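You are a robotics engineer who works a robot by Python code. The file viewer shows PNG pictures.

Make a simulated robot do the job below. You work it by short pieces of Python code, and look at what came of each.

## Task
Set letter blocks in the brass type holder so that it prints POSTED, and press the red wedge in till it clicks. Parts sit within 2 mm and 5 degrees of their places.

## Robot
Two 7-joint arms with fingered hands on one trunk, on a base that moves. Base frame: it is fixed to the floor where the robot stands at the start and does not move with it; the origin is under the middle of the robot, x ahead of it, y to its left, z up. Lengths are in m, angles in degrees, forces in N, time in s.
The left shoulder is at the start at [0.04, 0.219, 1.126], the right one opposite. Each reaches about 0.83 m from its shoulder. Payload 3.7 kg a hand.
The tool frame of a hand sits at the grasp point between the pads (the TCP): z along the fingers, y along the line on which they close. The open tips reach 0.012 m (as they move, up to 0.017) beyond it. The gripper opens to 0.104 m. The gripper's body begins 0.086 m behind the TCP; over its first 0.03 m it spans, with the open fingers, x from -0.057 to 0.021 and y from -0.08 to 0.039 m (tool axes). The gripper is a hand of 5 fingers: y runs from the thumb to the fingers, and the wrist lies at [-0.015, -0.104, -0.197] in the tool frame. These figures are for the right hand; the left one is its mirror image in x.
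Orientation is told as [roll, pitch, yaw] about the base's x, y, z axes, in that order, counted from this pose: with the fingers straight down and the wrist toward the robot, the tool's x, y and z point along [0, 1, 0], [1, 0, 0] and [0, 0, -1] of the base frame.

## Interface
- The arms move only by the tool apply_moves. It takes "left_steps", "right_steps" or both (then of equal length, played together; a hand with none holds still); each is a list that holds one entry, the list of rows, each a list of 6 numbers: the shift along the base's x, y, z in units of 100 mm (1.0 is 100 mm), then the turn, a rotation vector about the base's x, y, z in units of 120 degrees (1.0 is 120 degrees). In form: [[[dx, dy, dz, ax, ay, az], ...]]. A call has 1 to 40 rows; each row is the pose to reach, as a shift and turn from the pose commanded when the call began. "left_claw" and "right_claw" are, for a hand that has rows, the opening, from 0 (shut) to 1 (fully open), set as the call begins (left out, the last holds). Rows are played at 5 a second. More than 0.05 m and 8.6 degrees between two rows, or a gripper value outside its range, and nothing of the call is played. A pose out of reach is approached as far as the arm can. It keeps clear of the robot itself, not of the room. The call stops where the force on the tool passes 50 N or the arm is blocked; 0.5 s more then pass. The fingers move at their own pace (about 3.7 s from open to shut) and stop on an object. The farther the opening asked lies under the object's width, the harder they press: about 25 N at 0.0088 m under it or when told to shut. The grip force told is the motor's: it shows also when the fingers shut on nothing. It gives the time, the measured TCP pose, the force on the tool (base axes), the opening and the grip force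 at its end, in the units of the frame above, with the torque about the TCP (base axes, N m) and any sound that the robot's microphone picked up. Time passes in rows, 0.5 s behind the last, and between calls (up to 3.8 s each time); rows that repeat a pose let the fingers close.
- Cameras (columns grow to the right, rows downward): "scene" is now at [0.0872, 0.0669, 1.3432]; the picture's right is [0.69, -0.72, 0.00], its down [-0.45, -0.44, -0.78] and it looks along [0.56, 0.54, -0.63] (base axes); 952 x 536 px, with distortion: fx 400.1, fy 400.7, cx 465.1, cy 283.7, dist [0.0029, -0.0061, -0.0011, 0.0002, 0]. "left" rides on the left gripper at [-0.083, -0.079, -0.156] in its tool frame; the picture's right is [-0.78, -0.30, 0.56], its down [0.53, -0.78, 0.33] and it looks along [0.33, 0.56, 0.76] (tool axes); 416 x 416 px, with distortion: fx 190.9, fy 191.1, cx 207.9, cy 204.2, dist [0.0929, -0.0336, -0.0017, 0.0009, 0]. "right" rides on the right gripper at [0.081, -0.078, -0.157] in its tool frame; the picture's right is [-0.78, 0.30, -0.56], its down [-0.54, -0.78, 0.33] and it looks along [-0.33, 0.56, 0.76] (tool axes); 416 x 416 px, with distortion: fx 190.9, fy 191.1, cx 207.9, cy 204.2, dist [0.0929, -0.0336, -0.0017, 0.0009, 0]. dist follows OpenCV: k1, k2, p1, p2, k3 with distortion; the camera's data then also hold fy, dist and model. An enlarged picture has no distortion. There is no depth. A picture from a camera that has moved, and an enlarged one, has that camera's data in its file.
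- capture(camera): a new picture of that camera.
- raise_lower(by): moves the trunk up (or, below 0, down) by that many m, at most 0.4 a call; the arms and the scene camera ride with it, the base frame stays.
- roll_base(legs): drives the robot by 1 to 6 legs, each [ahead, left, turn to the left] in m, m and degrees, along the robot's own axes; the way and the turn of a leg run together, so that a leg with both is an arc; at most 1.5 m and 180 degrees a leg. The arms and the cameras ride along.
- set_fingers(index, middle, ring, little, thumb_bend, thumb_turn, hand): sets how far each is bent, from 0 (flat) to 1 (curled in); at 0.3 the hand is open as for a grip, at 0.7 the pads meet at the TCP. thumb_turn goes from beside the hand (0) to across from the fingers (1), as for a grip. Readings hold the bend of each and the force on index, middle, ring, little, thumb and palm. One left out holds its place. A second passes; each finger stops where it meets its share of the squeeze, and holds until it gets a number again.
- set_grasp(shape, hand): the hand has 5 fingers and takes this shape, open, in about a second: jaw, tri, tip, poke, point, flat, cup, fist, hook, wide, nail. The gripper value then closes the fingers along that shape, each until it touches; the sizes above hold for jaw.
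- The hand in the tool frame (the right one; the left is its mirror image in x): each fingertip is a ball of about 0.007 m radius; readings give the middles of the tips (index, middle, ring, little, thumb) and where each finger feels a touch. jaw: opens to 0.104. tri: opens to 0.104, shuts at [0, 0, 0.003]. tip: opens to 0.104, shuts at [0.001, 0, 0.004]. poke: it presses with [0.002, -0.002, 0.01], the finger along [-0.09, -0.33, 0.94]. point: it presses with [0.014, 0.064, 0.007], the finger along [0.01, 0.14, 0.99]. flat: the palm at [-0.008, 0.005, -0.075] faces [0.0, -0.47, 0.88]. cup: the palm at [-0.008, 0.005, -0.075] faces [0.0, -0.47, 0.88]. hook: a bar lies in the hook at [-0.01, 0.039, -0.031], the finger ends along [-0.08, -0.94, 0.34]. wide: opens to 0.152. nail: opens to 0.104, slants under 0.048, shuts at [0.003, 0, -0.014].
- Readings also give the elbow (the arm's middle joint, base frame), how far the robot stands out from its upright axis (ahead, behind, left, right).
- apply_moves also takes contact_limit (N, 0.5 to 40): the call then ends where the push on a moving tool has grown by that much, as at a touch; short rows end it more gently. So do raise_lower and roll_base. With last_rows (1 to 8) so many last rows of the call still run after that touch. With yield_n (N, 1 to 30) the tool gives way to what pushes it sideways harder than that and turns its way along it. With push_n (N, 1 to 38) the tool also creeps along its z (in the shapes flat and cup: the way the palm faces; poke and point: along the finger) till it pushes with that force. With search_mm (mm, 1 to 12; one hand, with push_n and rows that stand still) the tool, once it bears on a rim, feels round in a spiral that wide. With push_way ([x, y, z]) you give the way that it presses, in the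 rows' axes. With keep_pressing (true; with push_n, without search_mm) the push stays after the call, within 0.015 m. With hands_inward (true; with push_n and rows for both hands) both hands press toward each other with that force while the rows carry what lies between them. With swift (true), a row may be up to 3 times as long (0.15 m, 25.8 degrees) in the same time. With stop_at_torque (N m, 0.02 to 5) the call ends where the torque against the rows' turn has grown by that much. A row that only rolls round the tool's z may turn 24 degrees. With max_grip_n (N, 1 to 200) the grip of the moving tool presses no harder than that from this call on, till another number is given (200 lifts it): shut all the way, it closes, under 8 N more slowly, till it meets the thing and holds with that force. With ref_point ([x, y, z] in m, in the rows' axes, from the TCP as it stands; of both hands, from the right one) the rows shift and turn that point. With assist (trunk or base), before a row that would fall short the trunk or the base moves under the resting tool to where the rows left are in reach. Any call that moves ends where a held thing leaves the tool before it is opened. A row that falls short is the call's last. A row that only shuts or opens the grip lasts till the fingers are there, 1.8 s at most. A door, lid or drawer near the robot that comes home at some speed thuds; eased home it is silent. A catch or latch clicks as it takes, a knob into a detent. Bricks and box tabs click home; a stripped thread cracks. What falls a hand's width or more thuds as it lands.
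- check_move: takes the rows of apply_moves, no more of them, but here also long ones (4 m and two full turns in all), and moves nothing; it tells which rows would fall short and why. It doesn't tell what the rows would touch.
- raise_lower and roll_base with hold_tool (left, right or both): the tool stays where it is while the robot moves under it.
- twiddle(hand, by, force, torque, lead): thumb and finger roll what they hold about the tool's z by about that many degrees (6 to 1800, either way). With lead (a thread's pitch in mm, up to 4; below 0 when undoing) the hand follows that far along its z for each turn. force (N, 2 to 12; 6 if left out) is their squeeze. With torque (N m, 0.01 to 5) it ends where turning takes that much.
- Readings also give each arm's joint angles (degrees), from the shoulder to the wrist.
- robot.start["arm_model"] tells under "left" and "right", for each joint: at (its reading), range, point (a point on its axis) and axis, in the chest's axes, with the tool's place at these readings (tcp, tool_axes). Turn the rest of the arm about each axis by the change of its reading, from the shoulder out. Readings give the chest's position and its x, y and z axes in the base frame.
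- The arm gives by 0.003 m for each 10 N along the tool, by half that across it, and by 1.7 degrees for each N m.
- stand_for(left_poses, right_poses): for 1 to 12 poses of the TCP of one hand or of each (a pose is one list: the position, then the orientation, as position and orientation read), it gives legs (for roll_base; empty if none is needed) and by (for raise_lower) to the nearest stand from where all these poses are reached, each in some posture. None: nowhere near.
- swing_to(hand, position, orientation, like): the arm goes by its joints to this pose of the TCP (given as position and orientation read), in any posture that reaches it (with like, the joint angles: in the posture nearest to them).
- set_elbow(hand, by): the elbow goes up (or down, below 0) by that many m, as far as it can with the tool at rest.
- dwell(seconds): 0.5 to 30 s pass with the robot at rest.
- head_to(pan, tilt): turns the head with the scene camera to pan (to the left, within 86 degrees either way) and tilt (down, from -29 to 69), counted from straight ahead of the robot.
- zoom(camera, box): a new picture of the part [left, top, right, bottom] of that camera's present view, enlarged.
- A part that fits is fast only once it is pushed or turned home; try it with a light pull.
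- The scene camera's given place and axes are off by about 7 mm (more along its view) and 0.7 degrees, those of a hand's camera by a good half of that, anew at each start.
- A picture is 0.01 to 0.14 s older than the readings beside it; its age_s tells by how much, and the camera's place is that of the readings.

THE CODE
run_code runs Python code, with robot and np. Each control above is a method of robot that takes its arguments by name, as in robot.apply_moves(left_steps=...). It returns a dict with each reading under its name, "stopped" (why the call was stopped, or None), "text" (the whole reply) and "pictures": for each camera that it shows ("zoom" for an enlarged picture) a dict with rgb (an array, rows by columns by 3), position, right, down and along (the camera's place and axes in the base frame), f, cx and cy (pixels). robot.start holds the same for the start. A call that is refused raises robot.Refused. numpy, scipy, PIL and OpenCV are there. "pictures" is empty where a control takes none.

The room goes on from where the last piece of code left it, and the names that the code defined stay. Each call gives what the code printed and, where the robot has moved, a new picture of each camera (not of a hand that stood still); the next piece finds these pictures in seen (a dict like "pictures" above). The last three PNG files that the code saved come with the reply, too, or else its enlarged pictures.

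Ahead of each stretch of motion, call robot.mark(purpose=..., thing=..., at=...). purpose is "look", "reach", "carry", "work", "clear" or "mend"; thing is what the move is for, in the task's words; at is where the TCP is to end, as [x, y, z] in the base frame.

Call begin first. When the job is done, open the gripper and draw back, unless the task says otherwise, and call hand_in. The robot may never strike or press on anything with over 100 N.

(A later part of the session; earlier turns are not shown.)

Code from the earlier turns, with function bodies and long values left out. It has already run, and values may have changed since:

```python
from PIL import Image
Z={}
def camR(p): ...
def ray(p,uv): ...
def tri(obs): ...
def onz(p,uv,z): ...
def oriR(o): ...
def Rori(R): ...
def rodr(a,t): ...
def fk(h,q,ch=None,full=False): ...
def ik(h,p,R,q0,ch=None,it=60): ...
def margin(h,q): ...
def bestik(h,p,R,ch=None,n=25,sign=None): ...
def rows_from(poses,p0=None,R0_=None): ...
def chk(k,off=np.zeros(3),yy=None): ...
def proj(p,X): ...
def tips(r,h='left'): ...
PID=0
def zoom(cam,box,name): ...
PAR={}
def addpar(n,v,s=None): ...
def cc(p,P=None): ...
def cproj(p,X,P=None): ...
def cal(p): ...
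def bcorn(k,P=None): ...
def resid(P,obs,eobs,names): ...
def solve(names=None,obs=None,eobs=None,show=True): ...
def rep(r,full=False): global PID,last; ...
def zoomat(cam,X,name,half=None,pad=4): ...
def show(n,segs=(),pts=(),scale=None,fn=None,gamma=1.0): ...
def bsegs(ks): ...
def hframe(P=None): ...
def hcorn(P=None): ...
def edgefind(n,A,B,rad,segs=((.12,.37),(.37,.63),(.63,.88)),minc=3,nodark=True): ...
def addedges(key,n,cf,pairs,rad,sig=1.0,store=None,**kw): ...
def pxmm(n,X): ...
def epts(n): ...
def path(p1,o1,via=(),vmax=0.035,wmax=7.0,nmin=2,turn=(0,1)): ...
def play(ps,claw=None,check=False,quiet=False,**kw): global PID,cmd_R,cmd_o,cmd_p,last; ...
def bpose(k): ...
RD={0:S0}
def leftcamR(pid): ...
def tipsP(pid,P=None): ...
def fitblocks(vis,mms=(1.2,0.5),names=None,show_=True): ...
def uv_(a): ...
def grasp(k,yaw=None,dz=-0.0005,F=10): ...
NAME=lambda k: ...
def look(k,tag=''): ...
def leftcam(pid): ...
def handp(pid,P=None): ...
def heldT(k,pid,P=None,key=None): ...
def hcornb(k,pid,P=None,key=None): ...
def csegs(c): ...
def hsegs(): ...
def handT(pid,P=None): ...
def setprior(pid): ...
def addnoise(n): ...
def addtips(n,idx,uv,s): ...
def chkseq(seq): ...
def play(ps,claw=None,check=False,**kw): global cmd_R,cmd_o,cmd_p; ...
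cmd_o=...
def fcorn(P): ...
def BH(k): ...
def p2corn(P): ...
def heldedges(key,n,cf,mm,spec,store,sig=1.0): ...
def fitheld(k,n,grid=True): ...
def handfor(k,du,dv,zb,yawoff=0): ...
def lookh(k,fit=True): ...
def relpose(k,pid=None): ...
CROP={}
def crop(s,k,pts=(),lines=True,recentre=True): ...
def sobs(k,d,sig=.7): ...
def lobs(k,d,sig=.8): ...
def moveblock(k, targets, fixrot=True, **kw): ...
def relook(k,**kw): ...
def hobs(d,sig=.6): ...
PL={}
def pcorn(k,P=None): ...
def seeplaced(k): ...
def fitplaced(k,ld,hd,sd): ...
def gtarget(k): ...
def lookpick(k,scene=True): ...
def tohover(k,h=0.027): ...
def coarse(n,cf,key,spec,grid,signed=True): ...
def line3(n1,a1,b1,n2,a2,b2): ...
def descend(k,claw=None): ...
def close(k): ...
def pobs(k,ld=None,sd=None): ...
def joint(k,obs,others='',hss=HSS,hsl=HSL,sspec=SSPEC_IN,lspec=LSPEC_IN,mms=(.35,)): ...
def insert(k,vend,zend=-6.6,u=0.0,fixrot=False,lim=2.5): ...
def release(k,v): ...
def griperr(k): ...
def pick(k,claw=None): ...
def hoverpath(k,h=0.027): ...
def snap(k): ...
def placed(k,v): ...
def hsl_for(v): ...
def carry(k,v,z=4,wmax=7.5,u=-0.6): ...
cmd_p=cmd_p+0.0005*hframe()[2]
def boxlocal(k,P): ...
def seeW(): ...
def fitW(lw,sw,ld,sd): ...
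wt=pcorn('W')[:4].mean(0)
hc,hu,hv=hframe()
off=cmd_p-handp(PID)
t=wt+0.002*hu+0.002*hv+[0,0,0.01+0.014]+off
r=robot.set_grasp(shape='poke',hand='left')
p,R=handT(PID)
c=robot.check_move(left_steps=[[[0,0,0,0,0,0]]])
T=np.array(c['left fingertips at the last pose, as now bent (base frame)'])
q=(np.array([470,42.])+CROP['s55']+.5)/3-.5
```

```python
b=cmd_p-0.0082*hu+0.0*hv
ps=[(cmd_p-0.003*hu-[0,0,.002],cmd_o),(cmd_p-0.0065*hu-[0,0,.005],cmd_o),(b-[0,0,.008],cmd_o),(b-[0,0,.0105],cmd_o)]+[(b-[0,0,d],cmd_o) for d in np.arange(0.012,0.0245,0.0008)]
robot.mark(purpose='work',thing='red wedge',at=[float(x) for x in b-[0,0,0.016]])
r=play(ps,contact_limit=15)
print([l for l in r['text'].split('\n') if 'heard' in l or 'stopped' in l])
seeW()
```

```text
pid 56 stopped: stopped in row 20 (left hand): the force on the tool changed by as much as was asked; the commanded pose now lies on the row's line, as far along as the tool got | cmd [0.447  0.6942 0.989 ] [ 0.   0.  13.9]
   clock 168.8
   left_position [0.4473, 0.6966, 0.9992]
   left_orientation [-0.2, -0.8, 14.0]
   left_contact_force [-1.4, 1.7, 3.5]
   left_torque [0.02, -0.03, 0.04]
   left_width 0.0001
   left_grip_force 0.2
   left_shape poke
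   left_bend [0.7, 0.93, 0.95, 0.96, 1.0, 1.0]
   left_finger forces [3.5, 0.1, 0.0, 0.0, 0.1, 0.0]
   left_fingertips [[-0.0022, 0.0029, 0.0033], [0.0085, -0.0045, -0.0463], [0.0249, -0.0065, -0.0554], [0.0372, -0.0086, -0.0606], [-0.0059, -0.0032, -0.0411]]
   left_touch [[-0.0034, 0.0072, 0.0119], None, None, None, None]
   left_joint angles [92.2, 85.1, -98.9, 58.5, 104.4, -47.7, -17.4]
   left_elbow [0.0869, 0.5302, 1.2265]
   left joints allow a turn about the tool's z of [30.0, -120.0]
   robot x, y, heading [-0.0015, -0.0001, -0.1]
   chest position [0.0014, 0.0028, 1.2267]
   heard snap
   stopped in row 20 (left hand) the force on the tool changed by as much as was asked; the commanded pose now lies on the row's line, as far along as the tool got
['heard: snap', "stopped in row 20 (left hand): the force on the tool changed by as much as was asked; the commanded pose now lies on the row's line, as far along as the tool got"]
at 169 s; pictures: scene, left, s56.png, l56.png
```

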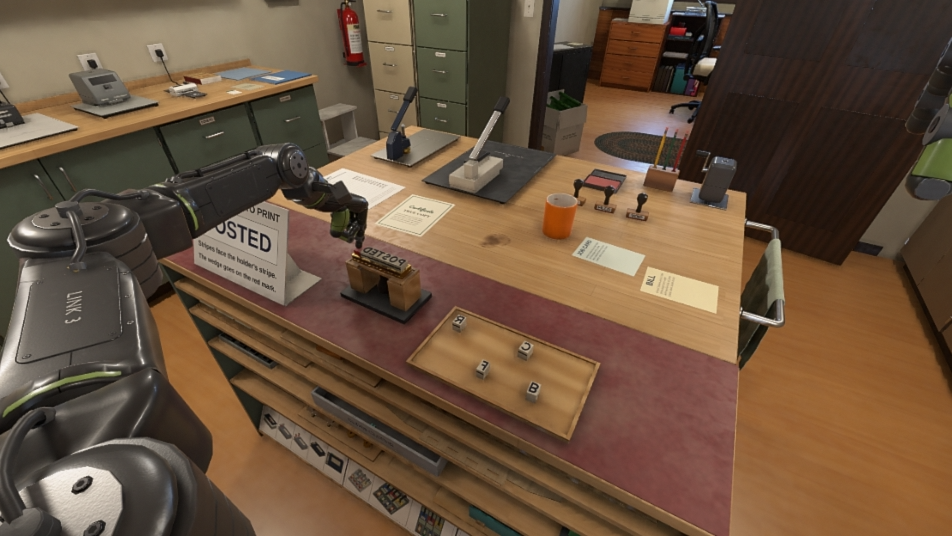

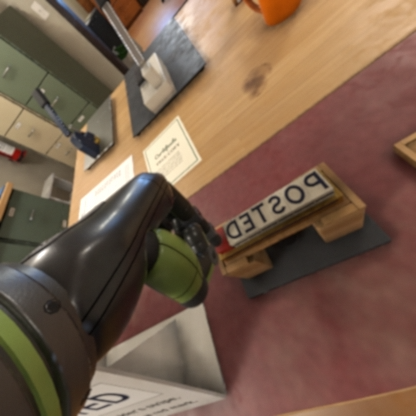

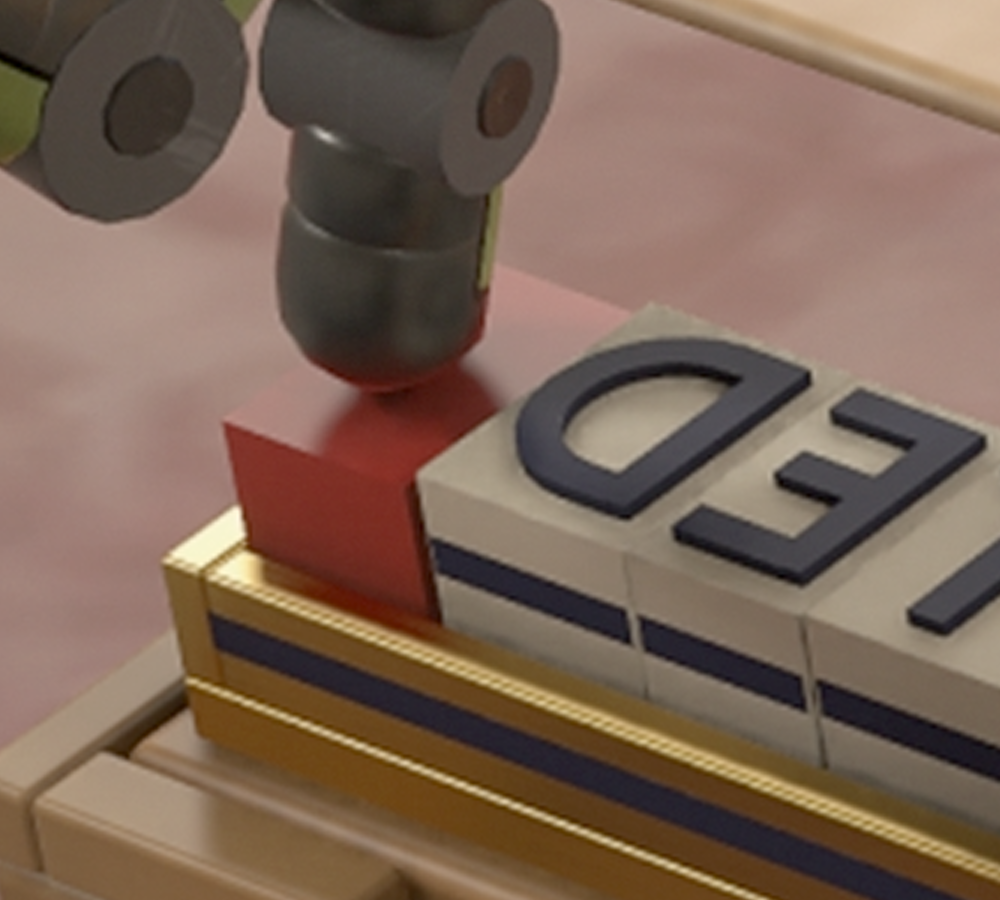

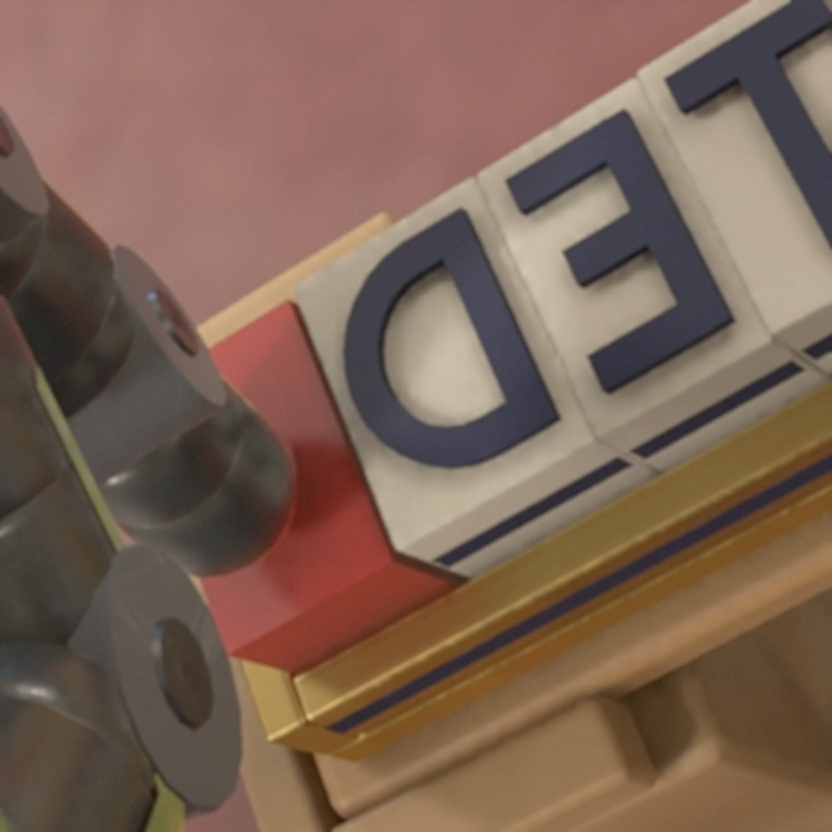

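```python
cmd_p[2]=0.9985
t=np.array([0.39,0.60,1.15])
robot.mark(purpose='clear',thing='red wedge',at=[float(x) for x in t])
r=play(path(t,[0,0,10],via=[cmd_p+[0,0,0.08]],vmax=0.03),check=True)
if r:
    r=robot.set_grasp(shape='jaw',hand='left');rep(r);RD[PID]=r
    s='s%d'%PID;l='l%d'%PID;X=np.vstack([hcorn(),pcorn('W'),pcorn('P')])
    zoomat('scene',X,s,pad=5);zoomat('left',X,l,pad=5);addnoise(s);addnoise(l);show(s,gamma=.8);show(l,gamma=.8)
    zoomat('scene',np.vstack([bcorn(k) for k in 'ODWEST']),'sEnd',pad=10);show('sEnd')
```

```text
9 rows: every row is in reach
pid 57 stopped: None | cmd [0.39 0.6  1.15] [ 0.  0. 10.]
   clock 171.1
   left_position [0.3881, 0.6012, 1.1489]
   left_orientation [0.0, 0.2, 10.0]
   left_contact_force [0.2, -0.7, 0.1]
   left_torque [0.0, 0.02, -0.01]
   left_width 0.0001
   left_grip_force 0.1
   left_shape poke
   left_bend [0.71, 0.93, 0.95, 0.96, 1.0, 1.0]
   left_finger forces [0.0, 0.0, 0.0, 0.1, 0.0, 0.1]
   left_fingertips [[-0.0018, 0.0012, 0.0029], [0.0085, -0.0045, -0.0463], [0.0249, -0.0065, -0.0554], [0.0372, -0.0086, -0.0606], [-0.0059, -0.0032, -0.0411]]
   left_joint angles [105.5, 96.6, -80.2, 89.1, 86.4, -78.3, 1.5]
   left_elbow [0.0233, 0.5369, 1.2251]
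   left joints allow a turn about the tool's z of [80.0, -80.0]
   robot x, y, heading [-0.0015, -0.0001, -0.1]
   chest position [0.0016, 0.0033, 1.2267]
pid 58 stopped: None | cmd [0.39 0.6  1.15] [ 0.  0. 10.]
   clock 172.0
   left_position [0.3882, 0.6012, 1.1487]
   left_orientation [0.0, 0.3, 9.9]
   left_contact_force [-0.8, 0.3, -0.1]
   left_torque [0.02, -0.01, 0.03]
   left_width 0.0924
   left_grip_force 0.1
   left_shape jaw
   left_bend [0.34, 0.36, 0.35, 0.4, 0.35, 0.98]
   left_finger forces [0.0, 0.1, 0.0, 0.1, 0.1, 0.0]
   left_fingertips [[-0.0049, 0.0516, 0.0044], [0.0102, 0.0526, 0.0026], [0.0272, 0.0531, 0.0015], [0.044, 0.0482, -0.015], [0.0001, -0.0556, 0.0027]]
   left_joint angles [105.5, 96.6, -80.2, 89.0, 86.5, -78.4, 1.5]
   left_elbow [0.0221, 0.5341, 1.2246]
   robot x, y, heading [-0.0015, -0.0001, -0.1]
   chest position [0.0008, 0.003, 1.2263]
at 172 s; pictures: scene, left, s58.png, l58.png, sEnd.png
```

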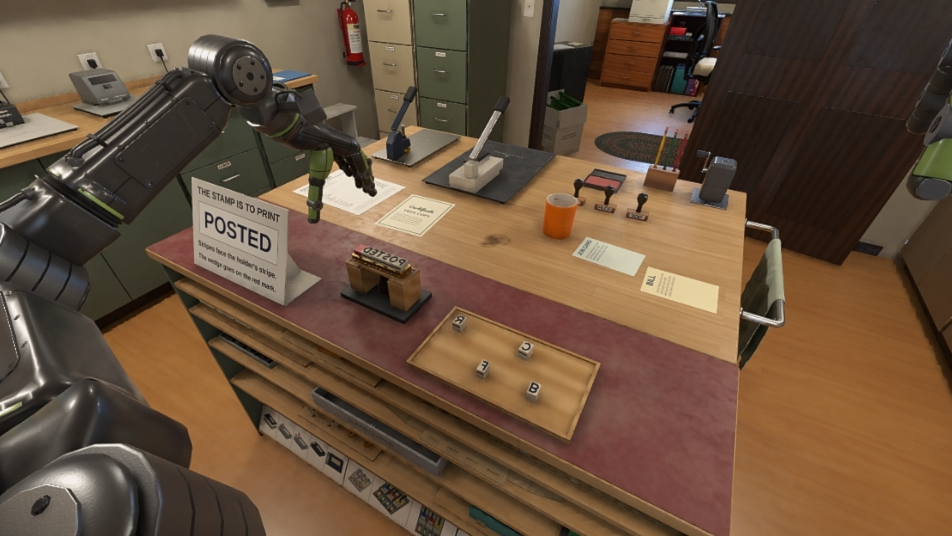

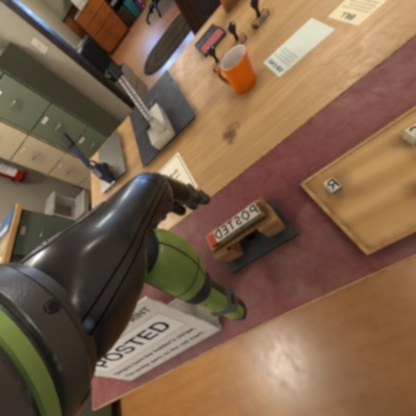

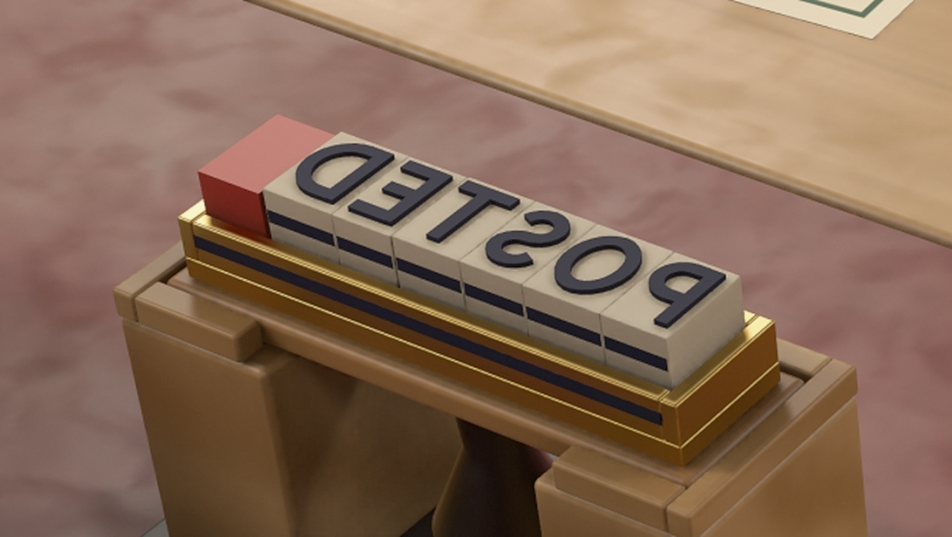

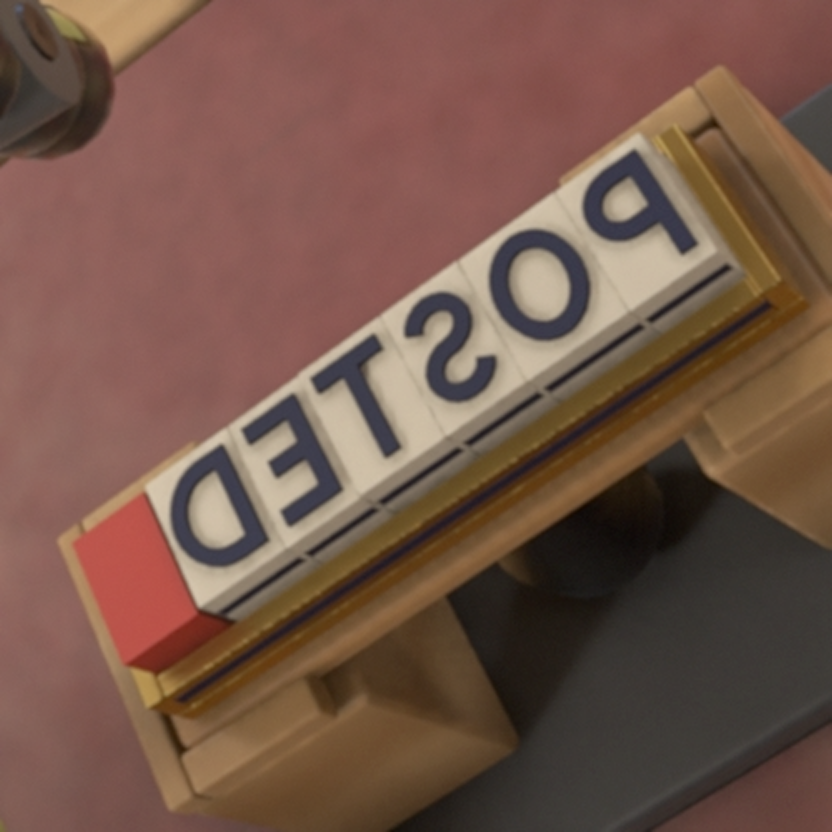

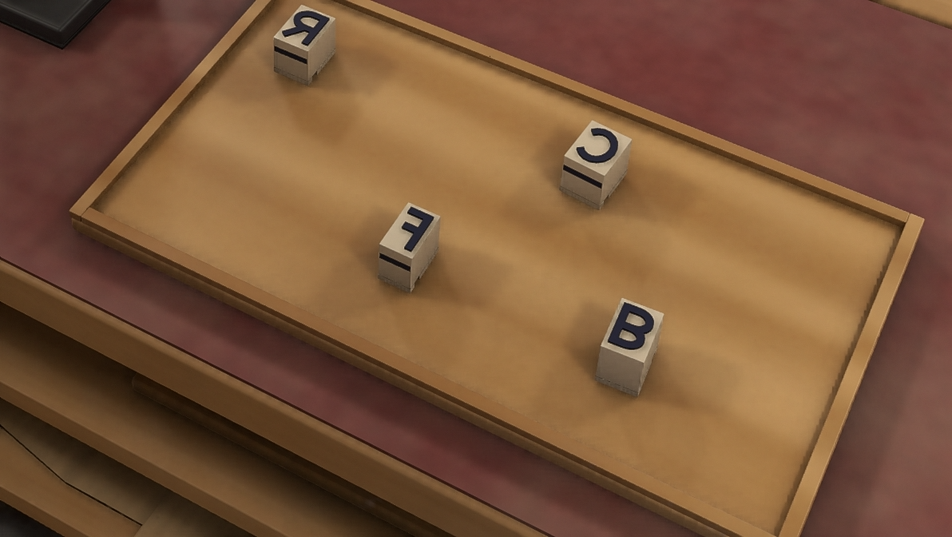

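```python
CROP['s58']=np.array([0,0]);f3=lambda d:{k:((x+.5)*3-.5,(y+.5)*3-.5) for k,(x,y) in d.items()}
fitW({2:(73,543),1:(127,666),0:(196,611)},f3({2:(279,114),1:(198,171),0:(258,194)}),{2:(145,487),1:(198,607),3:(228,428),0:(287,547)},f3({2:(340,132),1:(263,188),0:(332,210)}))
print('wedge top below block top when both stood on the tray, mm',(PAR['blk'][1]-PAR['wdg'][1])*1000)
```

```text
W [ 0.2177 50.7461 -6.6342] [-0.7276 -0.3444 -0.1714] top over rim 10.364138499393105
D [ 0.0549 32.7252 -9.1996] [-0.0705  0.1743  0.5808] top over rim 12.118238195352182
[0.3895 0.6013 1.1493] [0.39 0.6  1.15]
wedge top below block top when both stood on the tray, mm 1.8127493644951587
at 172 s; pictures: none, as the robot has not moved
```

Request:
hand_in()

```text
Handed in.
```

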